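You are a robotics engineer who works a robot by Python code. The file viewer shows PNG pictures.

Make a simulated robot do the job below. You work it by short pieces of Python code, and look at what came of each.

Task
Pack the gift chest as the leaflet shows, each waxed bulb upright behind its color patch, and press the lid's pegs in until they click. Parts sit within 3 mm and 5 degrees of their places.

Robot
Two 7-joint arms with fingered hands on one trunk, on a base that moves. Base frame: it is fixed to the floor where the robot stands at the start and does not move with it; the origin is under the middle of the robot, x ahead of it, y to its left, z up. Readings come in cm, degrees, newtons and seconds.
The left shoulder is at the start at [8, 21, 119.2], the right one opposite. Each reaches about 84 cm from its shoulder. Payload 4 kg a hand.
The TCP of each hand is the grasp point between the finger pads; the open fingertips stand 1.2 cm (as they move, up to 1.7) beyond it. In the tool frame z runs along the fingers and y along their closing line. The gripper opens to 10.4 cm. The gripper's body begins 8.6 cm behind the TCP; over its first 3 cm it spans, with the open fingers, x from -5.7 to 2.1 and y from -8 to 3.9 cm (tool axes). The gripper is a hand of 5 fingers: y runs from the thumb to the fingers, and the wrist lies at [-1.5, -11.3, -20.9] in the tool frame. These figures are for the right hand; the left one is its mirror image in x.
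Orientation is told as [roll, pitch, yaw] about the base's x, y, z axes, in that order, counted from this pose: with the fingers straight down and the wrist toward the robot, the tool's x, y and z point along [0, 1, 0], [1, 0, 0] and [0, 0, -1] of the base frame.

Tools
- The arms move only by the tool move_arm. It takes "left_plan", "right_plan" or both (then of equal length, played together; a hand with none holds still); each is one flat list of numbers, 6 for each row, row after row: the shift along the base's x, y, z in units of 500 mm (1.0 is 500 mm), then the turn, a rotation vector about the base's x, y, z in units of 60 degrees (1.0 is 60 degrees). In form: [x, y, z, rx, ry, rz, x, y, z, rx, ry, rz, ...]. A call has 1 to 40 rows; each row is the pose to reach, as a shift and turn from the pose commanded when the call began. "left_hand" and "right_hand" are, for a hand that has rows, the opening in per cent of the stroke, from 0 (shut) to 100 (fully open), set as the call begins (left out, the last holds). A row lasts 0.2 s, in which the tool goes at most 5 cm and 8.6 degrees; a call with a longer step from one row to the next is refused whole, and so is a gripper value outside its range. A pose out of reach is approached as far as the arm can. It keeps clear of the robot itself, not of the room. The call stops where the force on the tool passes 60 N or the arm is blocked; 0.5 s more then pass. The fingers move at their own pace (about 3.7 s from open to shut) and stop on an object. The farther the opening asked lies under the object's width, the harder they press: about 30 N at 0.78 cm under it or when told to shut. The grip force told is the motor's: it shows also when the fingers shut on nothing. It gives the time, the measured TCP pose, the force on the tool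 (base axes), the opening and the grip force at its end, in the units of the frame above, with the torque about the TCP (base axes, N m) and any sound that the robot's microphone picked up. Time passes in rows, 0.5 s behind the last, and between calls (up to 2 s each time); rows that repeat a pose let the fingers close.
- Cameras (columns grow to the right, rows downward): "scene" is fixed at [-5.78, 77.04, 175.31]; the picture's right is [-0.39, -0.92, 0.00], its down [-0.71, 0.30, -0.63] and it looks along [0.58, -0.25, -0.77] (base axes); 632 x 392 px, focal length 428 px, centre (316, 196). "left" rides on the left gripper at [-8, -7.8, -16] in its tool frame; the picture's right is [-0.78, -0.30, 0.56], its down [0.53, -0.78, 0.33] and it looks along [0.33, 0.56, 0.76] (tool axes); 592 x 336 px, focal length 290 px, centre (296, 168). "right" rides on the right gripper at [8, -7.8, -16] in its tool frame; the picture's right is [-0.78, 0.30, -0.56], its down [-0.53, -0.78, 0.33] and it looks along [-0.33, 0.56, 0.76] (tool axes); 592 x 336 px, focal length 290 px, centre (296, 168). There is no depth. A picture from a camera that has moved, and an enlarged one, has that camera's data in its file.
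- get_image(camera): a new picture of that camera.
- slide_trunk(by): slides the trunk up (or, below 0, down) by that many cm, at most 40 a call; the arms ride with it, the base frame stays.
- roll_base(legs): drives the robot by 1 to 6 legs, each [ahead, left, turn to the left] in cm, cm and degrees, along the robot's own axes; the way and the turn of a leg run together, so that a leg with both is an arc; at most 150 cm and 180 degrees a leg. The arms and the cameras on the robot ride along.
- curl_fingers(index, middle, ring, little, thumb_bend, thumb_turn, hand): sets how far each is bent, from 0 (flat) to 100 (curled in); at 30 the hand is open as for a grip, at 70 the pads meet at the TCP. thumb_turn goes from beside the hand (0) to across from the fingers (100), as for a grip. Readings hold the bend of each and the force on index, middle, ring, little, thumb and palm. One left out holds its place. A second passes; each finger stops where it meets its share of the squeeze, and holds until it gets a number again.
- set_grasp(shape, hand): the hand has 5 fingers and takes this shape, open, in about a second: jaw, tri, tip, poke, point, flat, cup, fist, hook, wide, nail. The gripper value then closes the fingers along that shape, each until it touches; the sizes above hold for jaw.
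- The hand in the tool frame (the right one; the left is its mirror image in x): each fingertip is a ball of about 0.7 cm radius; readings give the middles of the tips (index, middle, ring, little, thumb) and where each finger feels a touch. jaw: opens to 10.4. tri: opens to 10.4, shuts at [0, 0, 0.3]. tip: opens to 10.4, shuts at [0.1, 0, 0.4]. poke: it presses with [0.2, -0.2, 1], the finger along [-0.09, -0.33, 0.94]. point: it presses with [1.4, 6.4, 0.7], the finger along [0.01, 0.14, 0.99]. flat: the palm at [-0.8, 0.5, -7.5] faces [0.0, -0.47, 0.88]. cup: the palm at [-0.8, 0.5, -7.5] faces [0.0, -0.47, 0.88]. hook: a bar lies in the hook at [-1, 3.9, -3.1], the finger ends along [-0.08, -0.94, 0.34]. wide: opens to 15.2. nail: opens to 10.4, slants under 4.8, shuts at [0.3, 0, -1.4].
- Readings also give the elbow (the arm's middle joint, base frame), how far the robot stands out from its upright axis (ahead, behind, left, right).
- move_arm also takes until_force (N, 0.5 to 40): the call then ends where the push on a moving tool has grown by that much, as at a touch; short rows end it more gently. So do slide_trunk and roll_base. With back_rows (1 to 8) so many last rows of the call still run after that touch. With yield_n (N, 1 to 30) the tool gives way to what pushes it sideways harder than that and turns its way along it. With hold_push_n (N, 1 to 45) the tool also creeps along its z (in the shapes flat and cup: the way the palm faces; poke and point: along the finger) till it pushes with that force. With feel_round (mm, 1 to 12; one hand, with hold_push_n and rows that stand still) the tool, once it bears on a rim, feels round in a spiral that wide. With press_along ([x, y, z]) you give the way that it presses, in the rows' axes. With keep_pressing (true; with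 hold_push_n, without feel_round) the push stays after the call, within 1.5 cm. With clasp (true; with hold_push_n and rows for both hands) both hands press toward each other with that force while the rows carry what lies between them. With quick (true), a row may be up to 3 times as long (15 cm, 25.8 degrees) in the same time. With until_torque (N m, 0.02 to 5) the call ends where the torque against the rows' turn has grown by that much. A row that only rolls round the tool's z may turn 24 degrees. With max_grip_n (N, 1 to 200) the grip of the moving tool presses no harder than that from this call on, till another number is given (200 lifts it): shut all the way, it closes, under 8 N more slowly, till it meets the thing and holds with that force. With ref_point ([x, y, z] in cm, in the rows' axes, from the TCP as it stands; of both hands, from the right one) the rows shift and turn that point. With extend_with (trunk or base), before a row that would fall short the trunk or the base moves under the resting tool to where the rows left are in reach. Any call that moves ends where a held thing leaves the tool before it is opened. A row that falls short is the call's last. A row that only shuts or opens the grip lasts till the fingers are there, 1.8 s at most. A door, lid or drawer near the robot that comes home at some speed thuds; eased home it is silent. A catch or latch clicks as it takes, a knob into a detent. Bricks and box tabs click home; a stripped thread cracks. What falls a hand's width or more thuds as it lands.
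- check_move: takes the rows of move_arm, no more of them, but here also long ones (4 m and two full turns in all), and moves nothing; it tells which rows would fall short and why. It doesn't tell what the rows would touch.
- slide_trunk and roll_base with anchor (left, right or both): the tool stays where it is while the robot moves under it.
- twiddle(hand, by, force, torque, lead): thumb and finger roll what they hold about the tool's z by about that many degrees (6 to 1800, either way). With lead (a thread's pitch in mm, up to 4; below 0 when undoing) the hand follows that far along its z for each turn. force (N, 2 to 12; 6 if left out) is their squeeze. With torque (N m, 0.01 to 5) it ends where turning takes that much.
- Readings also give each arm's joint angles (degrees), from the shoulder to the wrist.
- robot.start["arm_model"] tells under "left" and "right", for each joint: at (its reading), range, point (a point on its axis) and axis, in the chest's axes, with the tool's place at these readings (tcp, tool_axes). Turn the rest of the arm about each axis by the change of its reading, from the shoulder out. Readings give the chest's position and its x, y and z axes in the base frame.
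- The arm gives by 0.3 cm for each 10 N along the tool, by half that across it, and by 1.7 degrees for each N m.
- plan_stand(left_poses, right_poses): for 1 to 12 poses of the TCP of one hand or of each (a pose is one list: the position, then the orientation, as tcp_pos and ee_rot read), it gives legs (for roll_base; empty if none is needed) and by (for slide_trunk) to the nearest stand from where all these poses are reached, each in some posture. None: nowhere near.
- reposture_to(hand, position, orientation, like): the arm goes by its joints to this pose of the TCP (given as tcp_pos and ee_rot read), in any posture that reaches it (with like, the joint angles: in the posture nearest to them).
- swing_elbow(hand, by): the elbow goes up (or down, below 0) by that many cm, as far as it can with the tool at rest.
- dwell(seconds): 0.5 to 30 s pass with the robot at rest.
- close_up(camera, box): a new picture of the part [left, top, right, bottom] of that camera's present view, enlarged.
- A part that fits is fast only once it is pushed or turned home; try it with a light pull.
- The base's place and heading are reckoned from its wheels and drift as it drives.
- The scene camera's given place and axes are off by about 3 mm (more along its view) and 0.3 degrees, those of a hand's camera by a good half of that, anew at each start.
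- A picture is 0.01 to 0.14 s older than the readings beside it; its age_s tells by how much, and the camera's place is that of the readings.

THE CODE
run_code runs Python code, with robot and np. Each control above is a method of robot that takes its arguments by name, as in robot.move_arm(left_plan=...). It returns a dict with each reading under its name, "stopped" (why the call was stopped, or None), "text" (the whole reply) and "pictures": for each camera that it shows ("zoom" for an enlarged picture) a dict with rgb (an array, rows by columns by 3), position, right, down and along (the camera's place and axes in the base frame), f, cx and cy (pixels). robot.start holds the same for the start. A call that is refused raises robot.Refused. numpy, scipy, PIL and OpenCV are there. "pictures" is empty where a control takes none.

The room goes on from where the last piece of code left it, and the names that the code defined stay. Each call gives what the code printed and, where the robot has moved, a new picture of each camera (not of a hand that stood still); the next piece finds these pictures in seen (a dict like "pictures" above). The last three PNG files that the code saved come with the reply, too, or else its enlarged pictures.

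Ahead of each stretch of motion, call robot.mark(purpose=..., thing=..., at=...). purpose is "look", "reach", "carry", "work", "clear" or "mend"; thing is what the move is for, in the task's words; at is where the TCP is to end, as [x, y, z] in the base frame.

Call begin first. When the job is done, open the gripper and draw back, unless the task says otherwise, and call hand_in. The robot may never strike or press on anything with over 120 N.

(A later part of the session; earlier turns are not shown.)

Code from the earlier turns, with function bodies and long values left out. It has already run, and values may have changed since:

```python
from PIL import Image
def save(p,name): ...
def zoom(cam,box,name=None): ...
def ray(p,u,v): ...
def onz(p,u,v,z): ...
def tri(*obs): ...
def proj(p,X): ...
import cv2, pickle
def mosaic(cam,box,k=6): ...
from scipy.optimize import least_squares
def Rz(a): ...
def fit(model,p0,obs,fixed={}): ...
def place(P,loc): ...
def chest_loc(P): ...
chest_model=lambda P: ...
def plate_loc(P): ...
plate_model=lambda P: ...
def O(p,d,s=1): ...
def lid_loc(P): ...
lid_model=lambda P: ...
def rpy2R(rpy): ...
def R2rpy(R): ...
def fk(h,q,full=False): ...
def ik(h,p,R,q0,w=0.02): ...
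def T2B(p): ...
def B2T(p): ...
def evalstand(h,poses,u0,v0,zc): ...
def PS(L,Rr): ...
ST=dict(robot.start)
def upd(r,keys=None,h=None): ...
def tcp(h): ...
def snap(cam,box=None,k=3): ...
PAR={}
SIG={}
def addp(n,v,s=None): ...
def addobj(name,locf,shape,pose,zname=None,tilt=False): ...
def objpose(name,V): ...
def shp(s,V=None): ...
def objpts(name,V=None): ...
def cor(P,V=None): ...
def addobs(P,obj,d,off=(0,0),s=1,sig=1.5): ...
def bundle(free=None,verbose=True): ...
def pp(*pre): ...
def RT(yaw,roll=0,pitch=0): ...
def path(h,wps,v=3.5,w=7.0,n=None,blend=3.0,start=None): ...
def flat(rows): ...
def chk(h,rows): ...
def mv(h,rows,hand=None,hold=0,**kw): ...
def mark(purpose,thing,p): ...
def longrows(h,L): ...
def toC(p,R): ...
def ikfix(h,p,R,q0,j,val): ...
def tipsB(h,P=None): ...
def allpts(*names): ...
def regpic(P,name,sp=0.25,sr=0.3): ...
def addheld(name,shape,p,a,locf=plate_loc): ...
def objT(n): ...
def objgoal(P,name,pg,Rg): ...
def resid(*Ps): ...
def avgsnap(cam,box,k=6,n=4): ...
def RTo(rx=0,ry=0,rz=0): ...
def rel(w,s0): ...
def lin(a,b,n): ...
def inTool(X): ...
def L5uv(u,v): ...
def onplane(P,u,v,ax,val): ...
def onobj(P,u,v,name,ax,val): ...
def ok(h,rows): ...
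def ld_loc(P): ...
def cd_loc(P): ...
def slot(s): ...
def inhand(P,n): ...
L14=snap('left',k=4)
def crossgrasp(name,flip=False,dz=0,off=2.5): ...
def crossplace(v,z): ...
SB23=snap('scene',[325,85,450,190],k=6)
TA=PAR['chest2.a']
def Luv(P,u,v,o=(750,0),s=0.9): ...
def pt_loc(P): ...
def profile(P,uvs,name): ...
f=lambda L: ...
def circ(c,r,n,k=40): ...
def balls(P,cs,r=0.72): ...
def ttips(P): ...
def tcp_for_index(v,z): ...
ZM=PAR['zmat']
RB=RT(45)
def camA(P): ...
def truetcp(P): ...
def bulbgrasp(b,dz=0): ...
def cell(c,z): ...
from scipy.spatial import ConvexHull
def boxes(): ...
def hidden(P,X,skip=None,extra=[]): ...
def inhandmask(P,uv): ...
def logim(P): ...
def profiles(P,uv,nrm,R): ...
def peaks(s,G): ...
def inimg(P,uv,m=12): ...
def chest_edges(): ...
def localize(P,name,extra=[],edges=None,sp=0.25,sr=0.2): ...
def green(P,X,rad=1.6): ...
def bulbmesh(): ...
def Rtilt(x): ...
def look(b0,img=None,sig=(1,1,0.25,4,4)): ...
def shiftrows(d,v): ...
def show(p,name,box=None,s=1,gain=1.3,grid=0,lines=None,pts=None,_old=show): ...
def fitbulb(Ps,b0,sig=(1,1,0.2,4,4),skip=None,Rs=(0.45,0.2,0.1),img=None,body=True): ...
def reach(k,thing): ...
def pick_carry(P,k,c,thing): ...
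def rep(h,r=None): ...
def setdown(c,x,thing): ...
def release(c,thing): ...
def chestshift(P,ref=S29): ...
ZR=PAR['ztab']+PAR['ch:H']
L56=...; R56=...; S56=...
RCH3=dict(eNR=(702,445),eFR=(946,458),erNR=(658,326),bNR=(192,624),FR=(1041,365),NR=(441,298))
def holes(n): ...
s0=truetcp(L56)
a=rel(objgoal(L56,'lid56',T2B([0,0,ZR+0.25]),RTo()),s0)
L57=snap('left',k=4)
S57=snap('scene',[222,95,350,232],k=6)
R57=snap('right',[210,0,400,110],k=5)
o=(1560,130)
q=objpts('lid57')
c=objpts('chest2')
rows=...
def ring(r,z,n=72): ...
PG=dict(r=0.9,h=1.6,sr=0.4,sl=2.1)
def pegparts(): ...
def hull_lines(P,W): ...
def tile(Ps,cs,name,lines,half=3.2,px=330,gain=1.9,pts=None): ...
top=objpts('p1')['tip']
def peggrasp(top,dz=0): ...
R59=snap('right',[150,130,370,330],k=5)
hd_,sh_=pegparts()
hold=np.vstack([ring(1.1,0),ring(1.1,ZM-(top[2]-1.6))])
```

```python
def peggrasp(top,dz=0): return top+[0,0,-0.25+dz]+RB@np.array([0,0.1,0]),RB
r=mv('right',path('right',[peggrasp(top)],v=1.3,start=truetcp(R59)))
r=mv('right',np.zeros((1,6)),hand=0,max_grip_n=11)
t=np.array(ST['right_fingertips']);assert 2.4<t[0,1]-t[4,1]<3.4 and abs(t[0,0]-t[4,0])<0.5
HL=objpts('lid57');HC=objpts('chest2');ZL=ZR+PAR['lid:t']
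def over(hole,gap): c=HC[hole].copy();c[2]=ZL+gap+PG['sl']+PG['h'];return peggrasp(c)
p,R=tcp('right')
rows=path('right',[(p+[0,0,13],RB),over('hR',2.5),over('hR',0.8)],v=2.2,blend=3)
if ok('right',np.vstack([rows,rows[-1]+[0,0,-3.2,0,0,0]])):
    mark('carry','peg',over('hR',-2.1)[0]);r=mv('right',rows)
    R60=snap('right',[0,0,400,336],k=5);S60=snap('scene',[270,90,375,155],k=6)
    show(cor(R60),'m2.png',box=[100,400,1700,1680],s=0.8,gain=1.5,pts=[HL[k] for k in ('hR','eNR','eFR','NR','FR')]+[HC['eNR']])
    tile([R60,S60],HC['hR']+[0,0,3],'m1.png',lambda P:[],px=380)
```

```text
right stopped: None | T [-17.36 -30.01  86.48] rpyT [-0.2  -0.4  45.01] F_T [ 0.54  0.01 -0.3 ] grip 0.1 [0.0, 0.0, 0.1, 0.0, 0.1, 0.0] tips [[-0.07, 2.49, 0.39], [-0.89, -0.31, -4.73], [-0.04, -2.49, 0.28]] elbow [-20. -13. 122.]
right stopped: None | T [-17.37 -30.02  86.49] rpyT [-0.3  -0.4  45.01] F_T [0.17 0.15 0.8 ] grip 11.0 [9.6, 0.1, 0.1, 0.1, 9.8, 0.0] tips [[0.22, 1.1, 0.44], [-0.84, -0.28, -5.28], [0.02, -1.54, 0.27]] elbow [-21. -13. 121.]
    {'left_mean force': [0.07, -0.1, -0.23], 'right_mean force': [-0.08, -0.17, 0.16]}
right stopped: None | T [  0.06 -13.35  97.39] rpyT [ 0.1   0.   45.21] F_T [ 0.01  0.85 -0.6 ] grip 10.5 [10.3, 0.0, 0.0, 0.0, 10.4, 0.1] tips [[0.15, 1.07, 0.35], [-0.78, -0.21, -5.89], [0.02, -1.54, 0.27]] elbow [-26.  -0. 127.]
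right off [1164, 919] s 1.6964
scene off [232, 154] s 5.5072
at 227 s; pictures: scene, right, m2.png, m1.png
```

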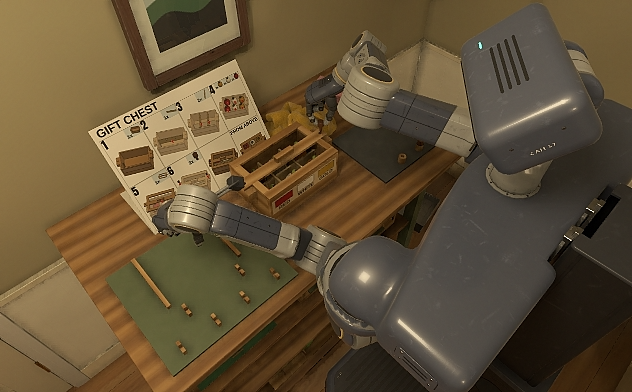

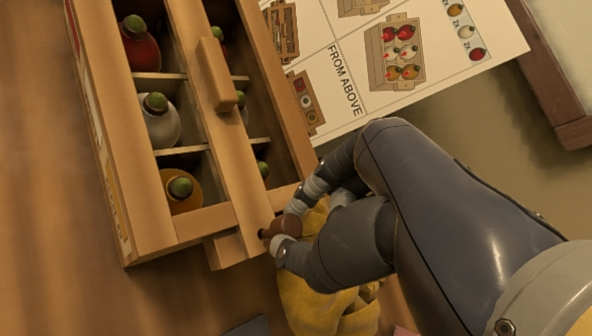

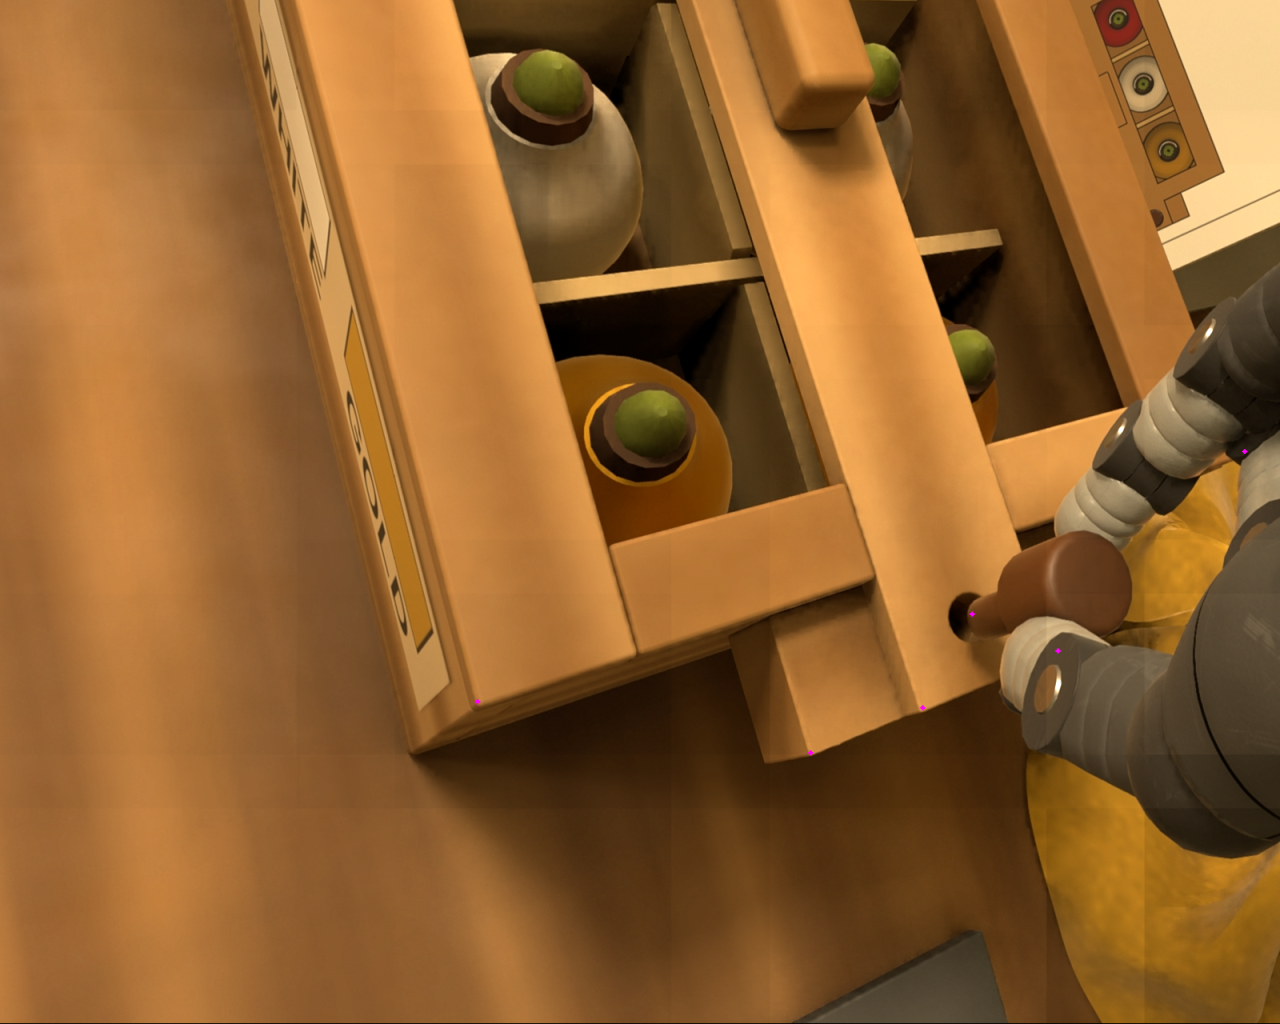

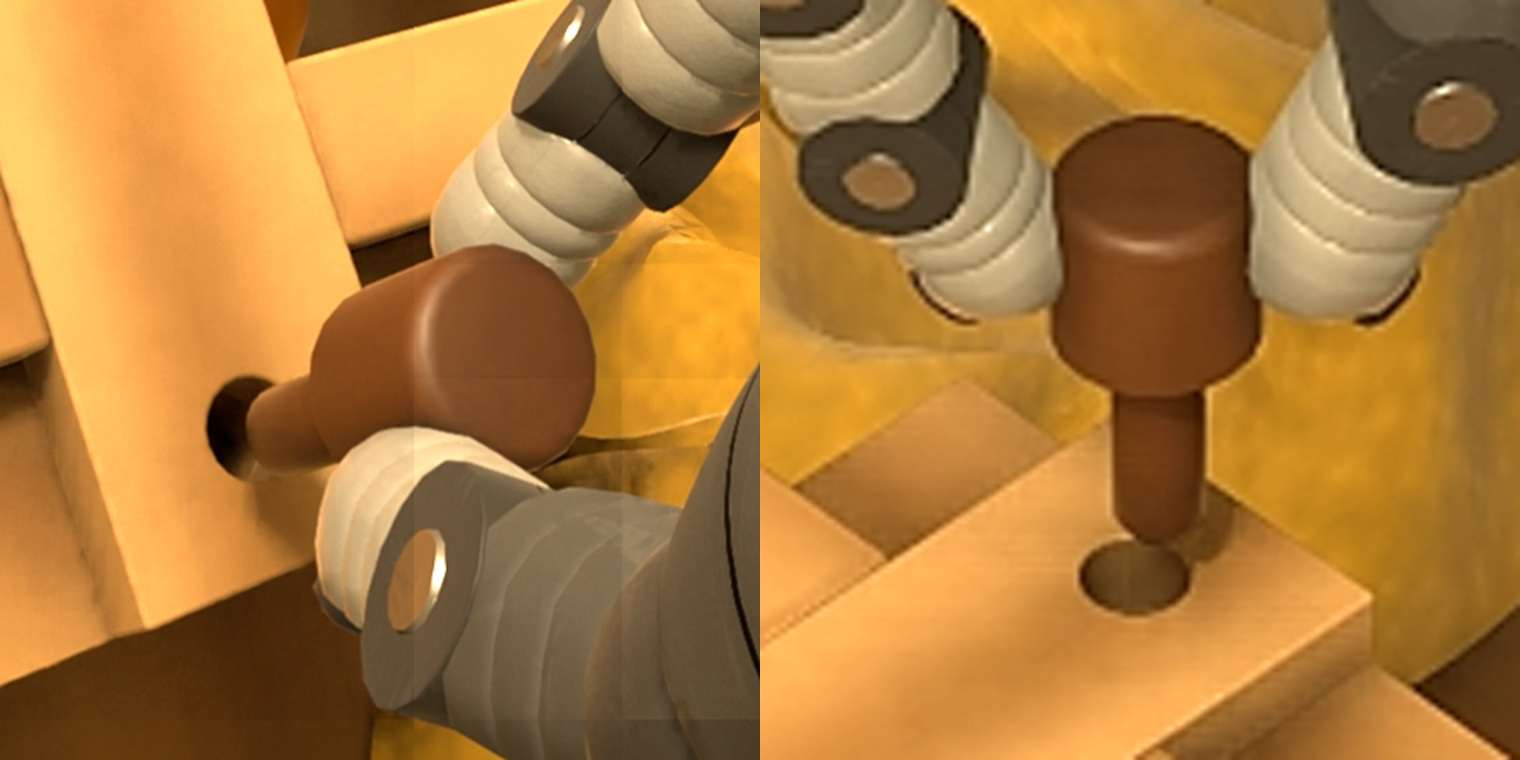

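```python
def lid_edges(n='lid57'):
    p,R=objpose(n,PAR);c=shp('lid2');H=c['H'];D,L,bw,bl=c['D'],c['L'],c['bw'],c['bl'];E=[]
    for s in (-1,1):
        E+=[((s*D/2,-L/2,H),(s*D/2,L/2,H)),((-bw/2,s*bl/2,H),(bw/2,s*bl/2,H))]
        for t in (-1,1): E+=[((t*bw/2,s*5,H),(t*bw/2,s*9.5,H)),((t*bw/2,s*L/2,H),(t*bw/2,s*bl/2,H)),((t*bw/2,s*L/2,H),(t*D/2,s*L/2,H))]
    E=[(p+R@np.array(a),p+R@np.array(b)) for a,b in E]
    return E
def pegparts():
    r,h,sr,sl=[PG[k] for k in ('r','h','sr','sl')]
    return np.vstack([ring(r,z) for z in np.linspace(0,h-0.15,8)]+[ring(r-0.045,h-0.045),ring(r-0.15,h)]),np.vstack([ring(sr,z) for z in np.linspace(0,-sl+0.2,8)]+[ring(sr-0.13,-sl)])
def silh(Q,x,M,step=0.12):
    W=x[:3]+M@Rtilt(x).T;uv=proj(Q,W);h=ConvexHull(uv).vertices;out=[];N=[]
    for a,b in zip(h,np.roll(h,-1)):
        n=max(1,int(np.linalg.norm(M[a]-M[b])/step));t=uv[b]-uv[a];t/=np.linalg.norm(t)
        for s in (np.arange(n)+0.5)/n: out.append(M[a]+(M[b]-M[a])*s);N.append([t[1],-t[0]])
    return np.array(out),np.array(N),uv[h].astype(np.float32)
def fitpeg(Ps,b0,tips=None,img='m1.png',sig=(0.5,0.5,0.4,5,5),zmin=None,Rs=(0.3,0.15,0.08)):
    x0=np.array([*b0,0,0.]);x=x0.copy();hd_,sh_=pegparts()
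    for Rc in Rs:
        C=[]
        for P in Ps:
            Q=cor(P);k=Q['f']/((x[:3]-Q['position'])@Q['along'])
            Lh,Nh,ph=silh(Q,x,hd_);Ls,Ns,ps=silh(Q,x,sh_)
            uh=proj(Q,x[:3]+Lh@Rtilt(x).T);us=proj(Q,x[:3]+Ls@Rtilt(x).T)
            mh=np.array([cv2.pointPolygonTest(ps,(float(a),float(b)),True)<-0.05*k for a,b in uh]);ms=np.array([cv2.pointPolygonTest(ph,(float(a),float(b)),True)<-0.1*k for a,b in us])
            Lc=np.vstack([Lh[mh],Ls[ms]]);N=np.vstack([Nh[mh],Ns[ms]]);u=np.vstack([uh[mh],us[ms]]);m=inimg(P,u,5)
            if zmin: m&=(x[2]+Lc[:,2])>zmin
            if tips is not None:
                for t in tips: m&=np.linalg.norm(u-proj(Q,t),axis=1)>0.9*k
            s,G=profiles(P,u[m],N[m],max(3,int(Rc*k)));o,g=peaks(s,G);kk=g>0.04
            C.append((Q,Lc[m][kk],(u[m]+N[m]*o[:,None])[kk],N[m][kk],k))
        def res(x):
            R=Rtilt(x);return np.concatenate([(x-x0)/np.array(sig)]+[((proj(Q,x[:3]+Lc@R.T)-tg)*n).sum(1)/k/0.06 for Q,Lc,tg,n,k in C])
        r=least_squares(res,x,loss='soft_l1',f_scale=0.5);x=r.x
    tip=x[:3]+Rtilt(x)@[0,0,-PG['sl']]
    print('peg head bottom T',B2T(x[:3]),'tip T',B2T(tip),'tilt',x[3:],'n',[len(c[1]) for c in C],'med',(np.median(np.abs(r.fun[5:]))*0.06).round(3))
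    if img: tile(Ps,x[:3]-[0,0,0.7],img,lambda P:hull_lines(P,x[:3]+hd_@Rtilt(x).T)+hull_lines(P,x[:3]+sh_@Rtilt(x).T)+circ(HL['hR'],0.5,[0,0,1])+circ(HL['hL'],0.5,[0,0,1]),half=2.8,px=min(330,800//len(Ps)),gain=1.7)
    return x,tip
localize(R60,'R60',edges=lid_edges())
pt,Rt=truetcp(R60);tp=ttips(R60)[[0,4]];b0=tp.mean(0)-[0,0,1.0]
x,tip=fitpeg([R60,S60],b0,tp);print(B2T(HL['hR']),B2T(HC['hR']))
```

```text
R60 n 165 / 168 med 0.5 [-0.03  0.08  0.11 -0.   -0.03  0.05]
peg head bottom T [ -0.14 -13.49  96.09] tip T [ -0.19 -13.48  93.99] tilt [0.17 1.27] n [82, 102] med 0.016
right off [1181, 960] s 1.6837
scene off [244, 165] s 5.5
[ -0.01 -13.45  93.22] [  0.   -13.47  92.42]
at 227 s; pictures: m1.png
```

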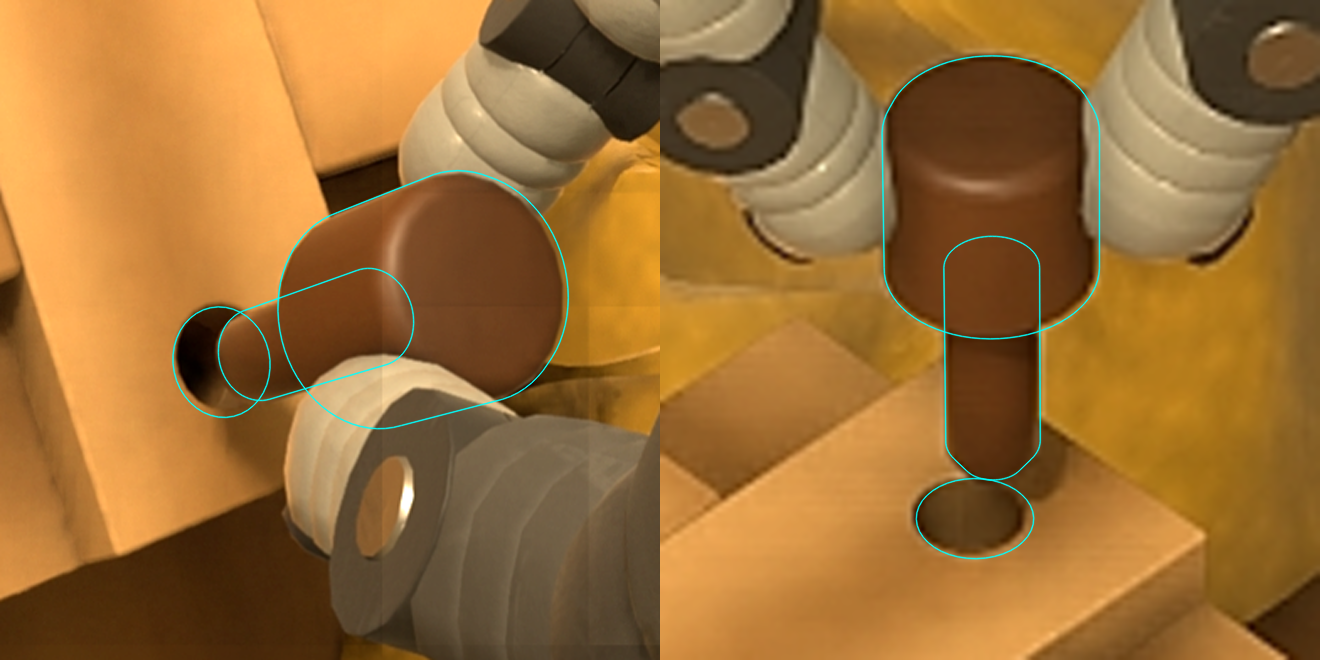

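```python
def pegmove(P,x,tip,goal,level=True):
    s0=truetcp(P);dR=Rz(TA)@Rtilt(x).T if level else np.eye(3)
    return rel((goal+dR@(s0[0]-tip),dR@s0[1]),s0)
gR=T2B([0.02,-13.44,ZL+0.2])
a=pegmove(R60,x,tip,gR);print(a)
r=mv('right',np.array(lin(0*a,a,2)))
R61=snap('right',[0,0,400,336],k=5);S61=snap('scene',[270,90,375,155],k=6)
localize(R61,'R61',edges=lid_edges());tp=ttips(R61)[[0,4]]
x,tip=fitpeg([R61,S61],gR+[0,0,PG['sl']],tp,img='m2.png')
if np.linalg.norm((tip-gR)[:2])<0.2:
    a=pegmove(R61,x,tip,gR-[0,0,0.1],level=False);b=a+[0,0,-2.2,0,0,0]
    mark('work','peg',tcp('right')[0]+b[:3])
    r=mv('right',np.array([a]+lin(a,b,11)),until_force=5);print(r['text'][:300])
    R62=snap('right',[0,0,400,336],k=5);S62=snap('scene',[270,90,375,155],k=6)
    localize(R62,'R62',edges=lid_edges());tp=ttips(R62)[[0,4]]
    x,tip=fitpeg([R62,S62],tp.mean(0)-[0,0,1.0],tp,zmin=ZL+0.3)
```

```text
[ 0.1   0.1  -0.59  0.3  -1.25 -0.  ]
right stopped: None | T [  0.09 -13.33  96.73] rpyT [-0.6  -0.7  45.21] F_T [-0.14  0.48  0.1 ] grip 11.3 [10.3, 0.0, 0.0, 0.0, 10.4, 0.0] tips [[0.15, 1.07, 0.35], [-0.78, -0.21, -5.89], [0.02, -1.54, 0.27]] elbow [-26.  -0. 127.]
R61 n 159 / 163 med 0.7 [ 0.05 -0.09  0.07 -0.06 -0.03 -0.05]
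peg head bottom T [ -0.13 -13.53  95.51] tip T [ -0.33 -13.43  93.42] tilt [2.83 5.57] n [89, 105] med 0.036
right off [1176, 961] s 1.6837
scene off [244, 174] s 5.5
at 228 s; pictures: scene, right, m2.png
```

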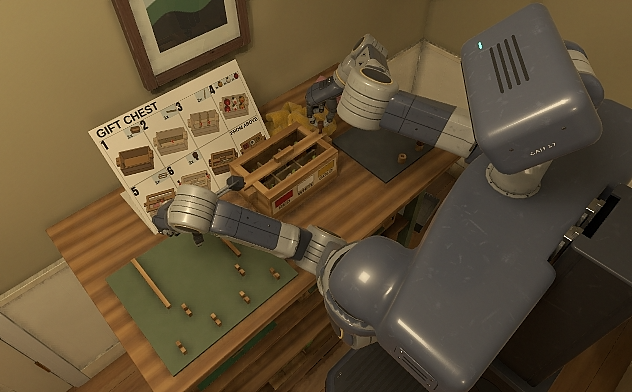

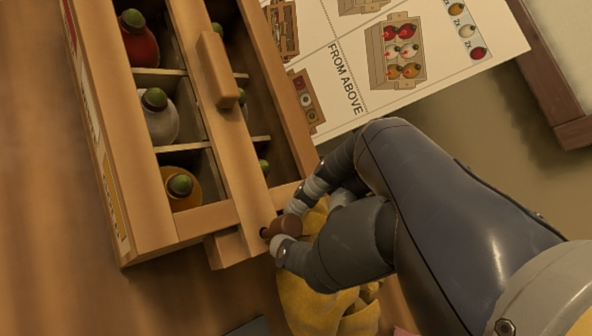

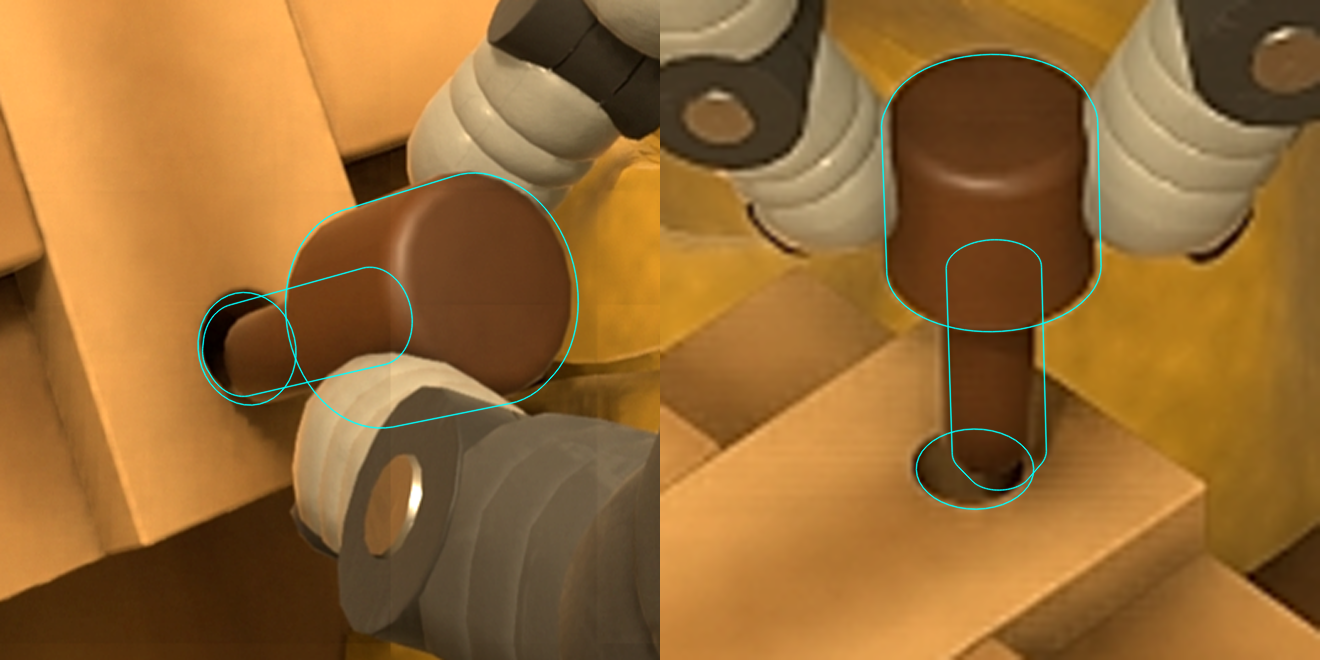

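```python
x60,tip60=fitpeg([R60,S60],ttips(R60)[[0,4]].mean(0)-[0,0,1.0],ttips(R60)[[0,4]],img=None)
def carry(X,Pa,Pb):
    pa,Ra=truetcp(Pa);pb,Rb=truetcp(Pb);return pb+Rb@Ra.T@(X-pa)
print('by hand pose',B2T(carry(x60[:3],R60,R61)),B2T(carry(tip60,R60,R61)))
x,tip=fitpeg([R61,S61],carry(x60[:3],R60,R61),ttips(R61)[[0,4]],zmin=ZL+0.8,Rs=(0.1,0.07),sig=(.2,.2,.1,1.5,1.5))
```

```text
peg head bottom T [ -0.14 -13.49  96.09] tip T [ -0.19 -13.48  93.99] tilt [0.17 1.27] n [82, 102] med 0.016
by hand pose [ -0.08 -13.54  95.54] [ -0.09 -13.53  93.44]
peg head bottom T [ -0.06 -13.56  95.55] tip T [  0.01 -13.61  93.45] tilt [-1.54 -2.05] n [42, 56] med 0.01
right off [1182, 961] s 1.6837
scene off [243, 172] s 5.5
at 228 s; pictures: m1.png
```

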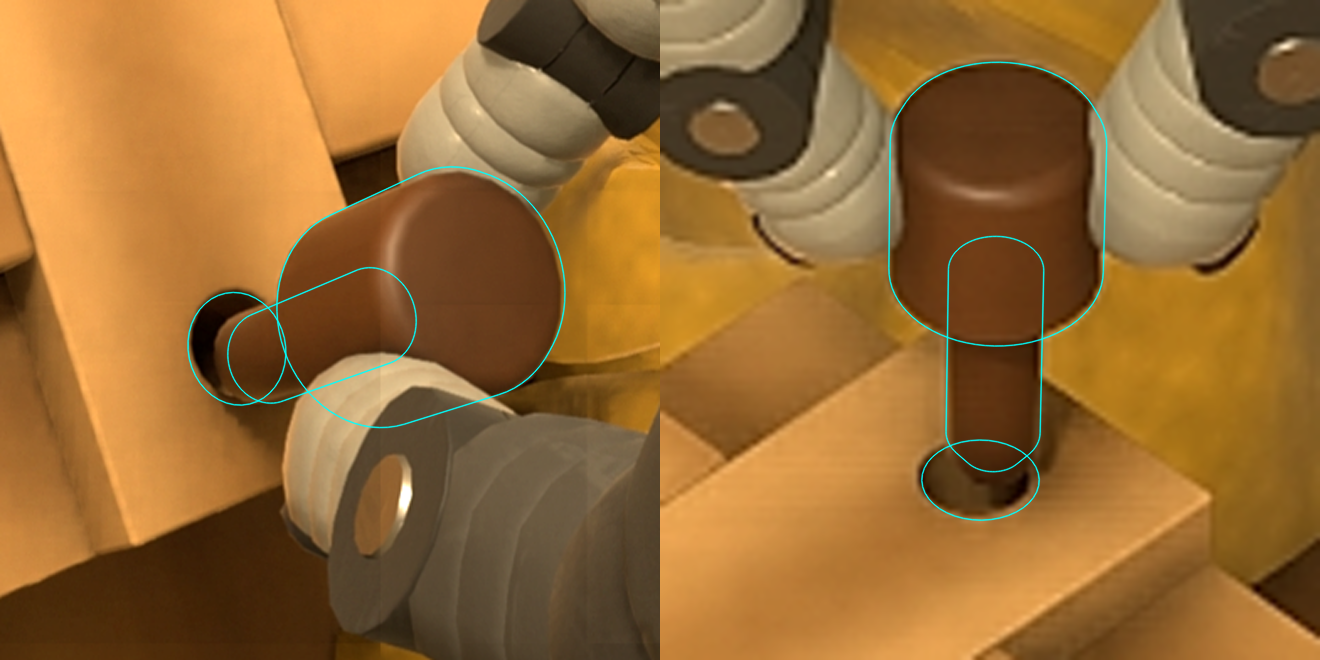

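```python
a=np.array([*(Rz(TA)@[0.11,0.1,-0.05]),0,0,0]);b=a+[0,0,-2.25,0,0,0]
mark('work','peg',tcp('right')[0]+b[:3])
r=mv('right',np.array([a]+lin(a,b,12)),until_force=5);print(r['text'][:300])
R62=snap('right',[0,0,400,336],k=5);S62=snap('scene',[270,90,375,155],k=6)
localize(R62,'R62',edges=lid_edges());tp=ttips(R62)[[0,4]]
print('by hand pose',B2T(carry(x60[:3],R60,R62)),ZL)
x,tip=fitpeg([R62,S62],carry(x60[:3],R60,R62),tp,zmin=ZL+0.6,Rs=(0.2,0.1,0.07))
```

```text
right stopped: stopped in row 12 (right hand): the force on the tool changed by as mu | T [  0.44 -13.2   95.41] rpyT [-0.6  -0.6  45.31] F_T [-0.37  0.14 -1.  ] grip 11.0 [9.6, 0.1, 0.1, 0.0, 10.4, 0.1] tips [[0.15, 1.07, 0.35], [-0.78, -0.21, -5.89], [0.11, -1.65, 0.29]] elbow [-25.  -0. 125.]
t: 230.4
left_tcp_pos: [52.18, 81.89, 98.96]
left_ee_rot: [0.1, 0.0, 20.9]
left_ft_force: [-1.1, -0.1, -0.4]
left_moment: [-0.03, 0.02, 0.02]
left_finger_gap: 3.56
left_finger_force: 0.1
left_shape: tri
left_bend: [56.0, 57.0, 95.0, 97.0, 57.0, 100.0]
left_finger forces: [0.0, 0.0, 0.0, 0.0, 0.1, 0.
R62 n 142 / 145 med 0.94 [-0.04  0.05  0.06 -0.25  0.26 -0.03]
by hand pose [  0.12 -13.45  93.99] 93.20258033339752
peg head bottom T [  0.04 -13.47  93.98] tip T [ -0.11 -13.61  91.89] tilt [-3.73  4.07] n [45, 49] med 0.015
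right off [1174, 962] s 1.6751
scene off [241, 198] s 5.5932
at 230 s; pictures: scene, right, m1.png
```

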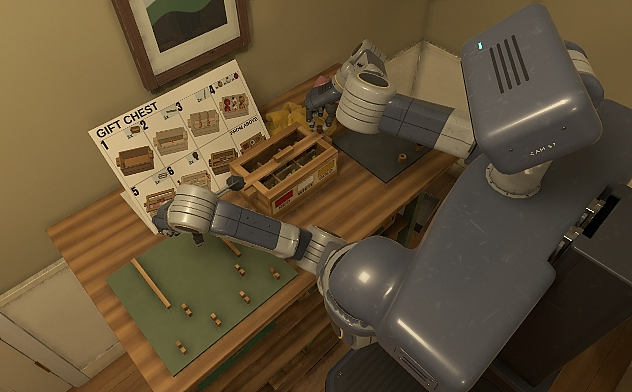

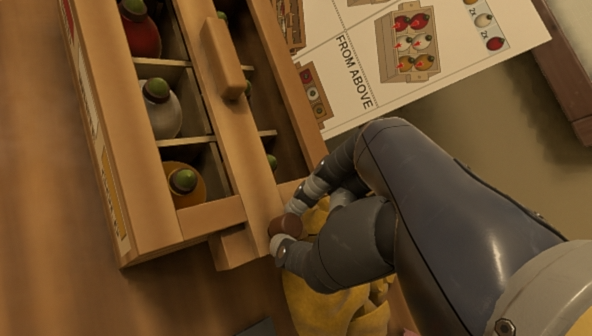

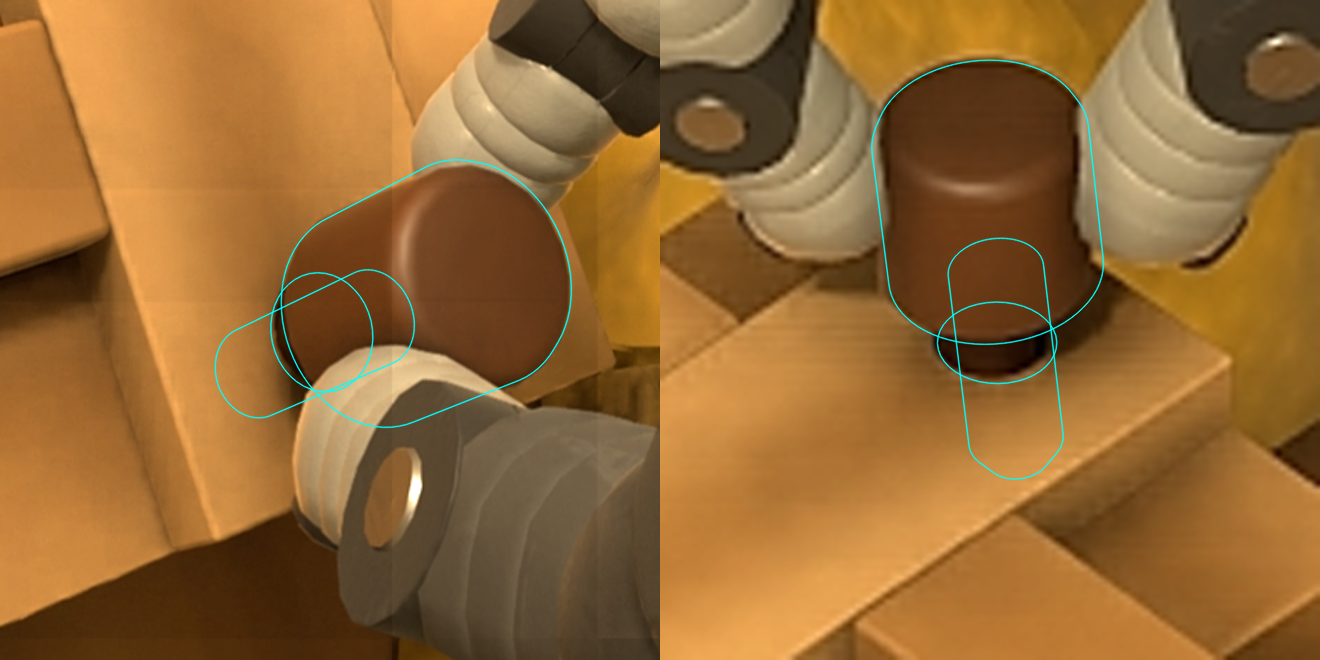

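```python
a=np.array([*(Rz(TA)@[-0.1,0,0]),0,0,0]);b=a+[0,0,-1.1,0,0,0]
r=mv('right',np.array([a]+lin(a,b,8)),until_force=18);print([l for l in r['text'].split('\n') if not l.startswith(('left','right_'))])
R63=snap('right',[0,0,400,336],k=5);S63=snap('scene',[270,90,375,155],k=6)
localize(R63,'R63',edges=lid_edges());tp=ttips(R63)[[0,4]]
print('by hand pose',B2T(carry(x60[:3],R60,R63)),ZL)
hd_,sh_=pegparts();seat=T2B([0,-13.46,ZL])
tile([R63,S63],seat+[0,0,0.5],'m1.png',lambda P:hull_lines(P,seat+hd_),half=2.8,gain=1.7)
```

```text
right stopped: None | T [  0.12 -13.29  94.93] rpyT [-0.9  -0.8  45.21] F_T [-0.88 -2.02 11.4 ] grip 10.9 [11.1, 0.0, 0.1, 0.0, 13.1, 0.0] tips [[0.15, 1.07, 0.35], [-0.78, -0.21, -5.89], [-0.07, -1.59, 0.26]] elbow [-25.  -0. 125.]
['t: 232.6', "right joints allow a turn about the tool's z of: [50.0, -90.0]", 'trunk travel left (down, up): [-56.8, 27.2]', 'robot x, y, heading: [15.19, 37.51, 20.9]', 'stands out: [64.3, 27.0, 34.6, 33.0]', 'chest position: [15.59, 37.74, 119.36]', 'chest axes: [[0.9341, 0.357, -0.0016], [-0.357, 0.9341, -0.0004], [0.0014, 0.0009, 1.0]]']
R63 n 133 / 137 med 0.54 [ 0.02  0.06  0.05 -0.03 -0.01 -0.06]
by hand pose [  0.   -13.33  93.53] 93.20258033339752
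right off [1209, 952] s 1.6256
scene off [242, 192] s 5.5932
at 233 s; pictures: scene, right, m1.png
```

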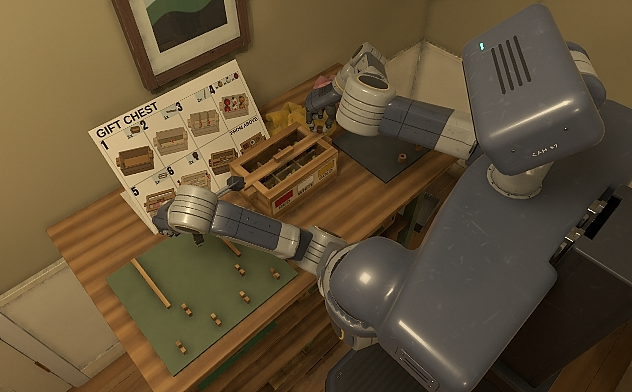

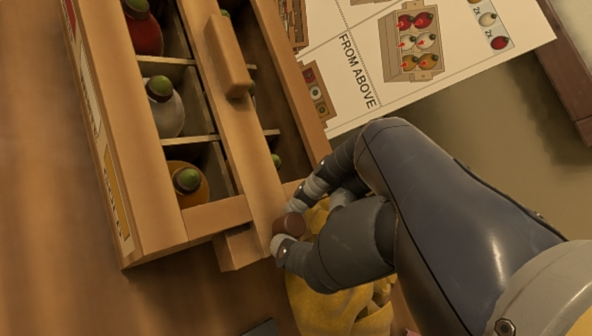

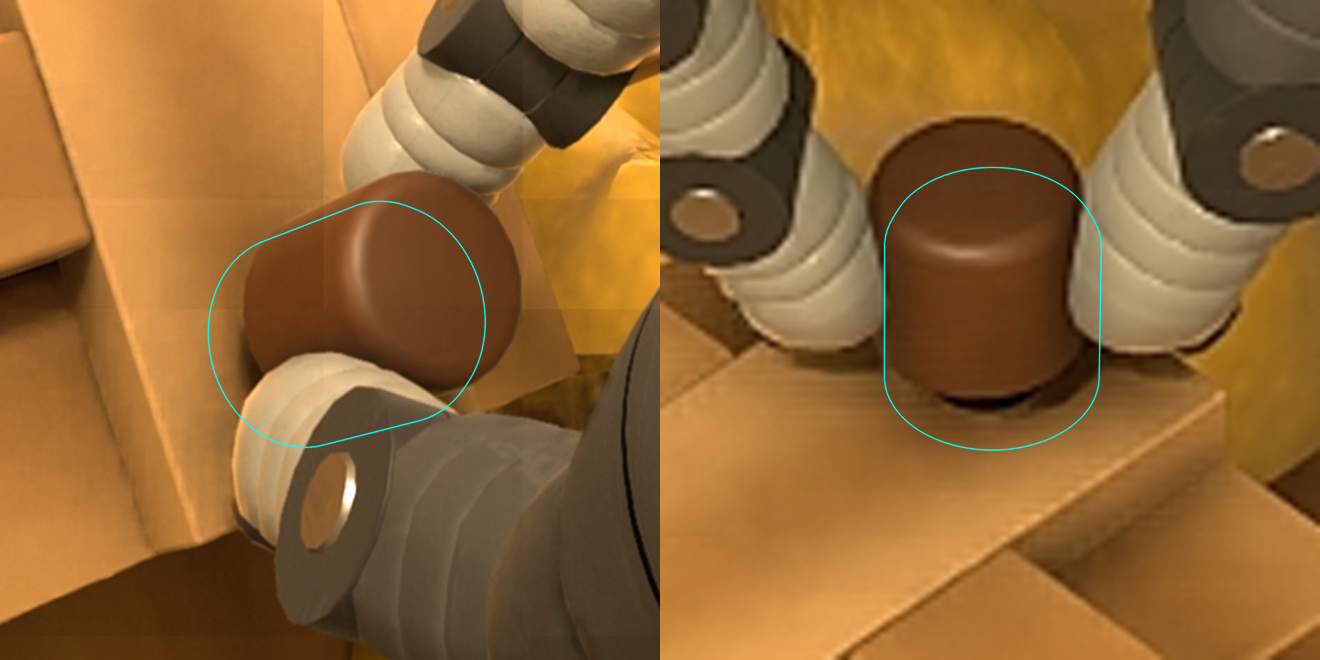

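```python
import inspect
print(ST.keys())
print(tcp('right'))
```

```text
dict_keys(['stopped', 'text', 't', 'left_tcp_pos', 'left_ee_rot', 'left_ft_force', 'left_moment', 'left_finger_gap', 'left_finger_force', 'left_shape', 'left_bend', 'left_finger forces', 'left_fingertips', 'left_joint angles', 'left_elbow', 'right_tcp_pos', 'right_ee_rot', 'right_ft_force', 'right_moment', 'right_finger_gap', 'right_finger_force', 'right_shape', 'right_bend', 'right_finger forces', 'right_fingertips', 'right_joint angles', 'right_elbow', 'trunk travel left (down, up)', 'robot x, y, heading', 'stands out', 'chest position', 'chest axes', 'pictures', 'arm_model', "left joints allow a turn about the tool's z of", "right joints allow a turn about the tool's z of", 'left_mean force', 'left_touch', 'right_mean force', 'stopped in row 6 (left hand)', 'stopped in row 20 (left hand)', 'stopped in row 17 (left hand)', 'stopped in row 19 (left hand)', 'right_touch', 'stopped in row 5 (right hand)', 'stopped in row 12 (right hand)'])
(array([76.42, 41.51, 94.93]), array([[-0.92,  0.4 ,  0.02],
       [ 0.4 ,  0.92,  0.01],
       [-0.02,  0.01, -1.  ]]))
at 233 s; pictures: none, as the robot has not moved
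```

```python
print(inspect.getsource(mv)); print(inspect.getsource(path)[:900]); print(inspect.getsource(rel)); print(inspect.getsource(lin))
print(ST['text'])
S=snap('scene',[222,85,375,232],5); show(S,'m0.png',gain=1.4)
R=snap('right',[0,0,592,336],2); show(R,'m1.png',gain=1.5)
```

```text
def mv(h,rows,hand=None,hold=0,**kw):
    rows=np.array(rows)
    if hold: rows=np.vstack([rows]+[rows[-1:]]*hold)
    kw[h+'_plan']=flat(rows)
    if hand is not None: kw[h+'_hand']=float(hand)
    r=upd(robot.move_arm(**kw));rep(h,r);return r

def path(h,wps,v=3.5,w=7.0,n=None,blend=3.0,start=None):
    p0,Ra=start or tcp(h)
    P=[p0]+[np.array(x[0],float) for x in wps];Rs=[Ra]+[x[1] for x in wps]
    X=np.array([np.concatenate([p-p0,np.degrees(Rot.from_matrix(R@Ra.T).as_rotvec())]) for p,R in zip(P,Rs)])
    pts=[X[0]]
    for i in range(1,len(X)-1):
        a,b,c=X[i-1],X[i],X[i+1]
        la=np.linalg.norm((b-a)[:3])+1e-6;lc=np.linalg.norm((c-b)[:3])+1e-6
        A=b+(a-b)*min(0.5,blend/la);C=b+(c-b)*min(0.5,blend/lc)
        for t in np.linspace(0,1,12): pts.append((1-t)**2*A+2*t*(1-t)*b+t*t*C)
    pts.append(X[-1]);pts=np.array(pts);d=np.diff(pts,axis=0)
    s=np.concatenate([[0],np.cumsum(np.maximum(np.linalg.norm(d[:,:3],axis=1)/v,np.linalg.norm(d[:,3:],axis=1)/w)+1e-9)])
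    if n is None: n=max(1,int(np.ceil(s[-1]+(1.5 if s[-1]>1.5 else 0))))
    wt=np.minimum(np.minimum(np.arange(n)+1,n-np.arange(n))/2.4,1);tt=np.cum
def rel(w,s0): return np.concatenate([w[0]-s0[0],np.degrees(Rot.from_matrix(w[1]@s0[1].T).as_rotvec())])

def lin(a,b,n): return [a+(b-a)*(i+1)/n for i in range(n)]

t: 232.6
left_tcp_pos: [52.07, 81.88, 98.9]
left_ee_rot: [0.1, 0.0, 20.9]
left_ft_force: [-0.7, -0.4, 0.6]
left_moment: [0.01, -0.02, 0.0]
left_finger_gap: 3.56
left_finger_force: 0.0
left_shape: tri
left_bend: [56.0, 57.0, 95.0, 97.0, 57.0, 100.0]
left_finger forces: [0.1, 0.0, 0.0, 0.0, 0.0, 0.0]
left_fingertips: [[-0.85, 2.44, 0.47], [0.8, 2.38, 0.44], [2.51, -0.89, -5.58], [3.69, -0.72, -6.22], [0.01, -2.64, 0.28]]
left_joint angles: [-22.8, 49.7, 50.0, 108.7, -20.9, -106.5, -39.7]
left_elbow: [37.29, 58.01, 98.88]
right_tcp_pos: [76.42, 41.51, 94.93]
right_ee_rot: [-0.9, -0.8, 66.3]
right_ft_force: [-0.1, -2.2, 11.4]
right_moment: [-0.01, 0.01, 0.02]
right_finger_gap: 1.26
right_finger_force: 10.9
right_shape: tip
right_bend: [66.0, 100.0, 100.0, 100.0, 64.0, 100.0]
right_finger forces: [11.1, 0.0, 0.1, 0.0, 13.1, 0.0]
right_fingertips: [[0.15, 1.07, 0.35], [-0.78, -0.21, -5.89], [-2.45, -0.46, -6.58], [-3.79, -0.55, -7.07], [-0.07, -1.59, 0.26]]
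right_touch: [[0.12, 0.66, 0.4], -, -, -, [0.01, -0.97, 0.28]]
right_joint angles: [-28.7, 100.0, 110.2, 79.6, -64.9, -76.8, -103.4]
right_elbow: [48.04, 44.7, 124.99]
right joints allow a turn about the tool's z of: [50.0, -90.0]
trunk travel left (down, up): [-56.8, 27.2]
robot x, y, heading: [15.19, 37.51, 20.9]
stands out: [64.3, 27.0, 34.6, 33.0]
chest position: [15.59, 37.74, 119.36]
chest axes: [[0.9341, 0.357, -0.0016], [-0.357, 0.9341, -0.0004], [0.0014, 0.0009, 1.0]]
at 233 s; pictures: m0.png, m1.png
```

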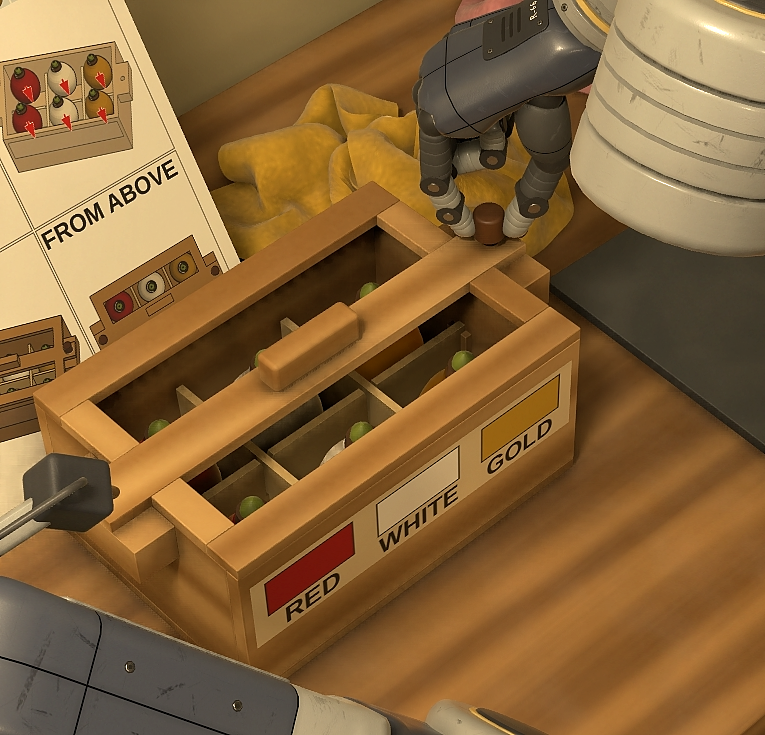

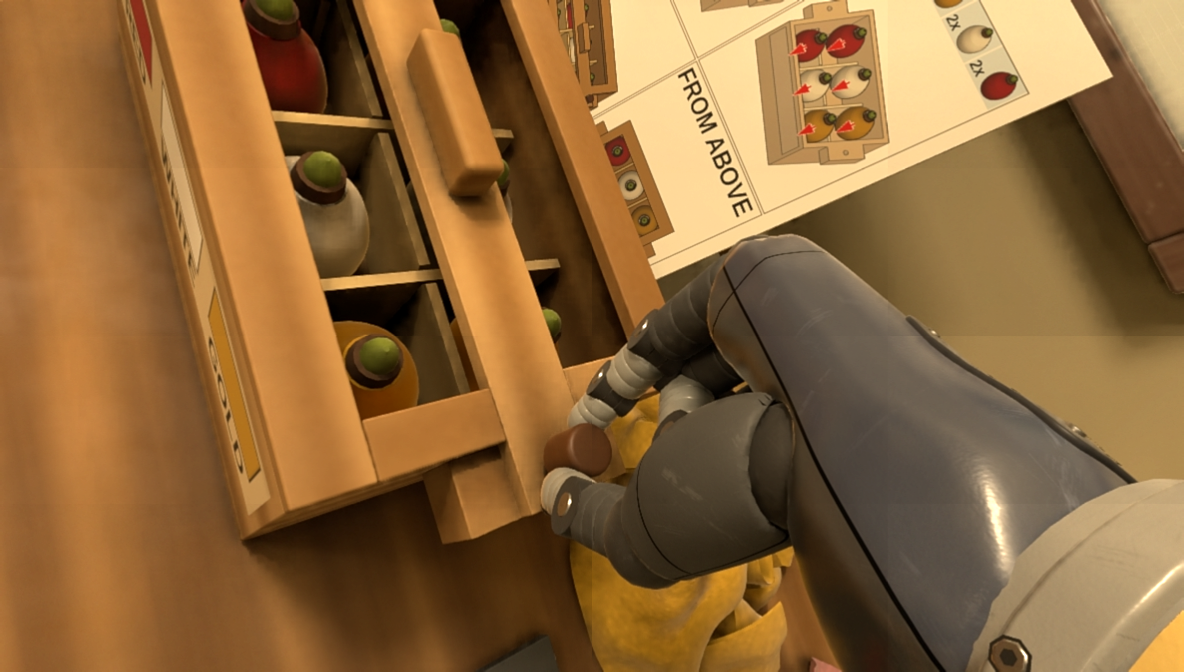

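```python
seat=HC['hR'].copy();seat[2]=ZL
p,_=tcp('right')
mark('work','peg',p+[0,0,-0.6])
dv=Rz(TA)@np.array([0,-0.1,0])
rows=[np.r_[dv*min(1,(i+1)/2)+[0,0,-0.125*(i+1)],0,0,0] for i in range(8)]
r=mv('right',rows,hand=0,until_force=14,max_grip_n=14)
print(r['text'][:600])
S=snap('scene',[270,90,375,155],6);R=snap('right',[0,0,400,336],5);localize(R,'R64',edges=lid_edges())
hd_,sh_=pegparts()
tile([R,S],seat+[0,0,.5],'m1.png',lambda P:hull_lines(P,seat+hd_))
```

```text
right stopped: stopped in row 8 (right hand): the force on the tool changed by as muc | T [  0.43 -13.27  94.66] rpyT [-0.9  -1.   44.91] F_T [ 1.41 -1.08  1.6 ] grip 13.9 [12.9, 0.1, 0.0, 0.1, 14.2, 0.0] tips [[0.56, 1.03, 0.34], [-0.78, -0.21, -5.89], [-0.01, -1.56, 0.27]] elbow [-25.  -0. 125.]
t: 235.0
left_tcp_pos: [52.12, 81.89, 98.93]
left_ee_rot: [0.1, 0.0, 20.9]
left_ft_force: [-0.3, 1.4, -0.1]
left_moment: [0.0, -0.03, 0.0]
left_finger_gap: 3.56
left_finger_force: 0.1
left_shape: tri
left_bend: [56.0, 57.0, 95.0, 97.0, 57.0, 100.0]
left_finger forces: [0.0, 0.1, 0.0, 0.0, 0.0, 0.0]
left_fingertips: [[-0.85, 2.44, 0.47], [0.8, 2.38, 0.44], [2.51, -0.89, -5.58], [3.69, -0.72, -6.22], [0.01, -2.64, 0.28]]
left_joint angles: [-22.8, 49.8, 49.9, 108.8, -21.0, -106.6, -39.7]
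left_elbow: [37.61, 57.75, 98.83]
right_tcp_pos: [76.71, 41.64, 94.66]
right_ee_rot: [-0.9, -1.0, 66.0]
right
R64 n 132 / 133 med 0.58 [ 0.    0.06  0.06 -0.06 -0.01 -0.  ]
right off [1178, 908] s 1.3924
scene off [233, 183] s 4.8529
at 235 s; pictures: scene, right, m1.png
```

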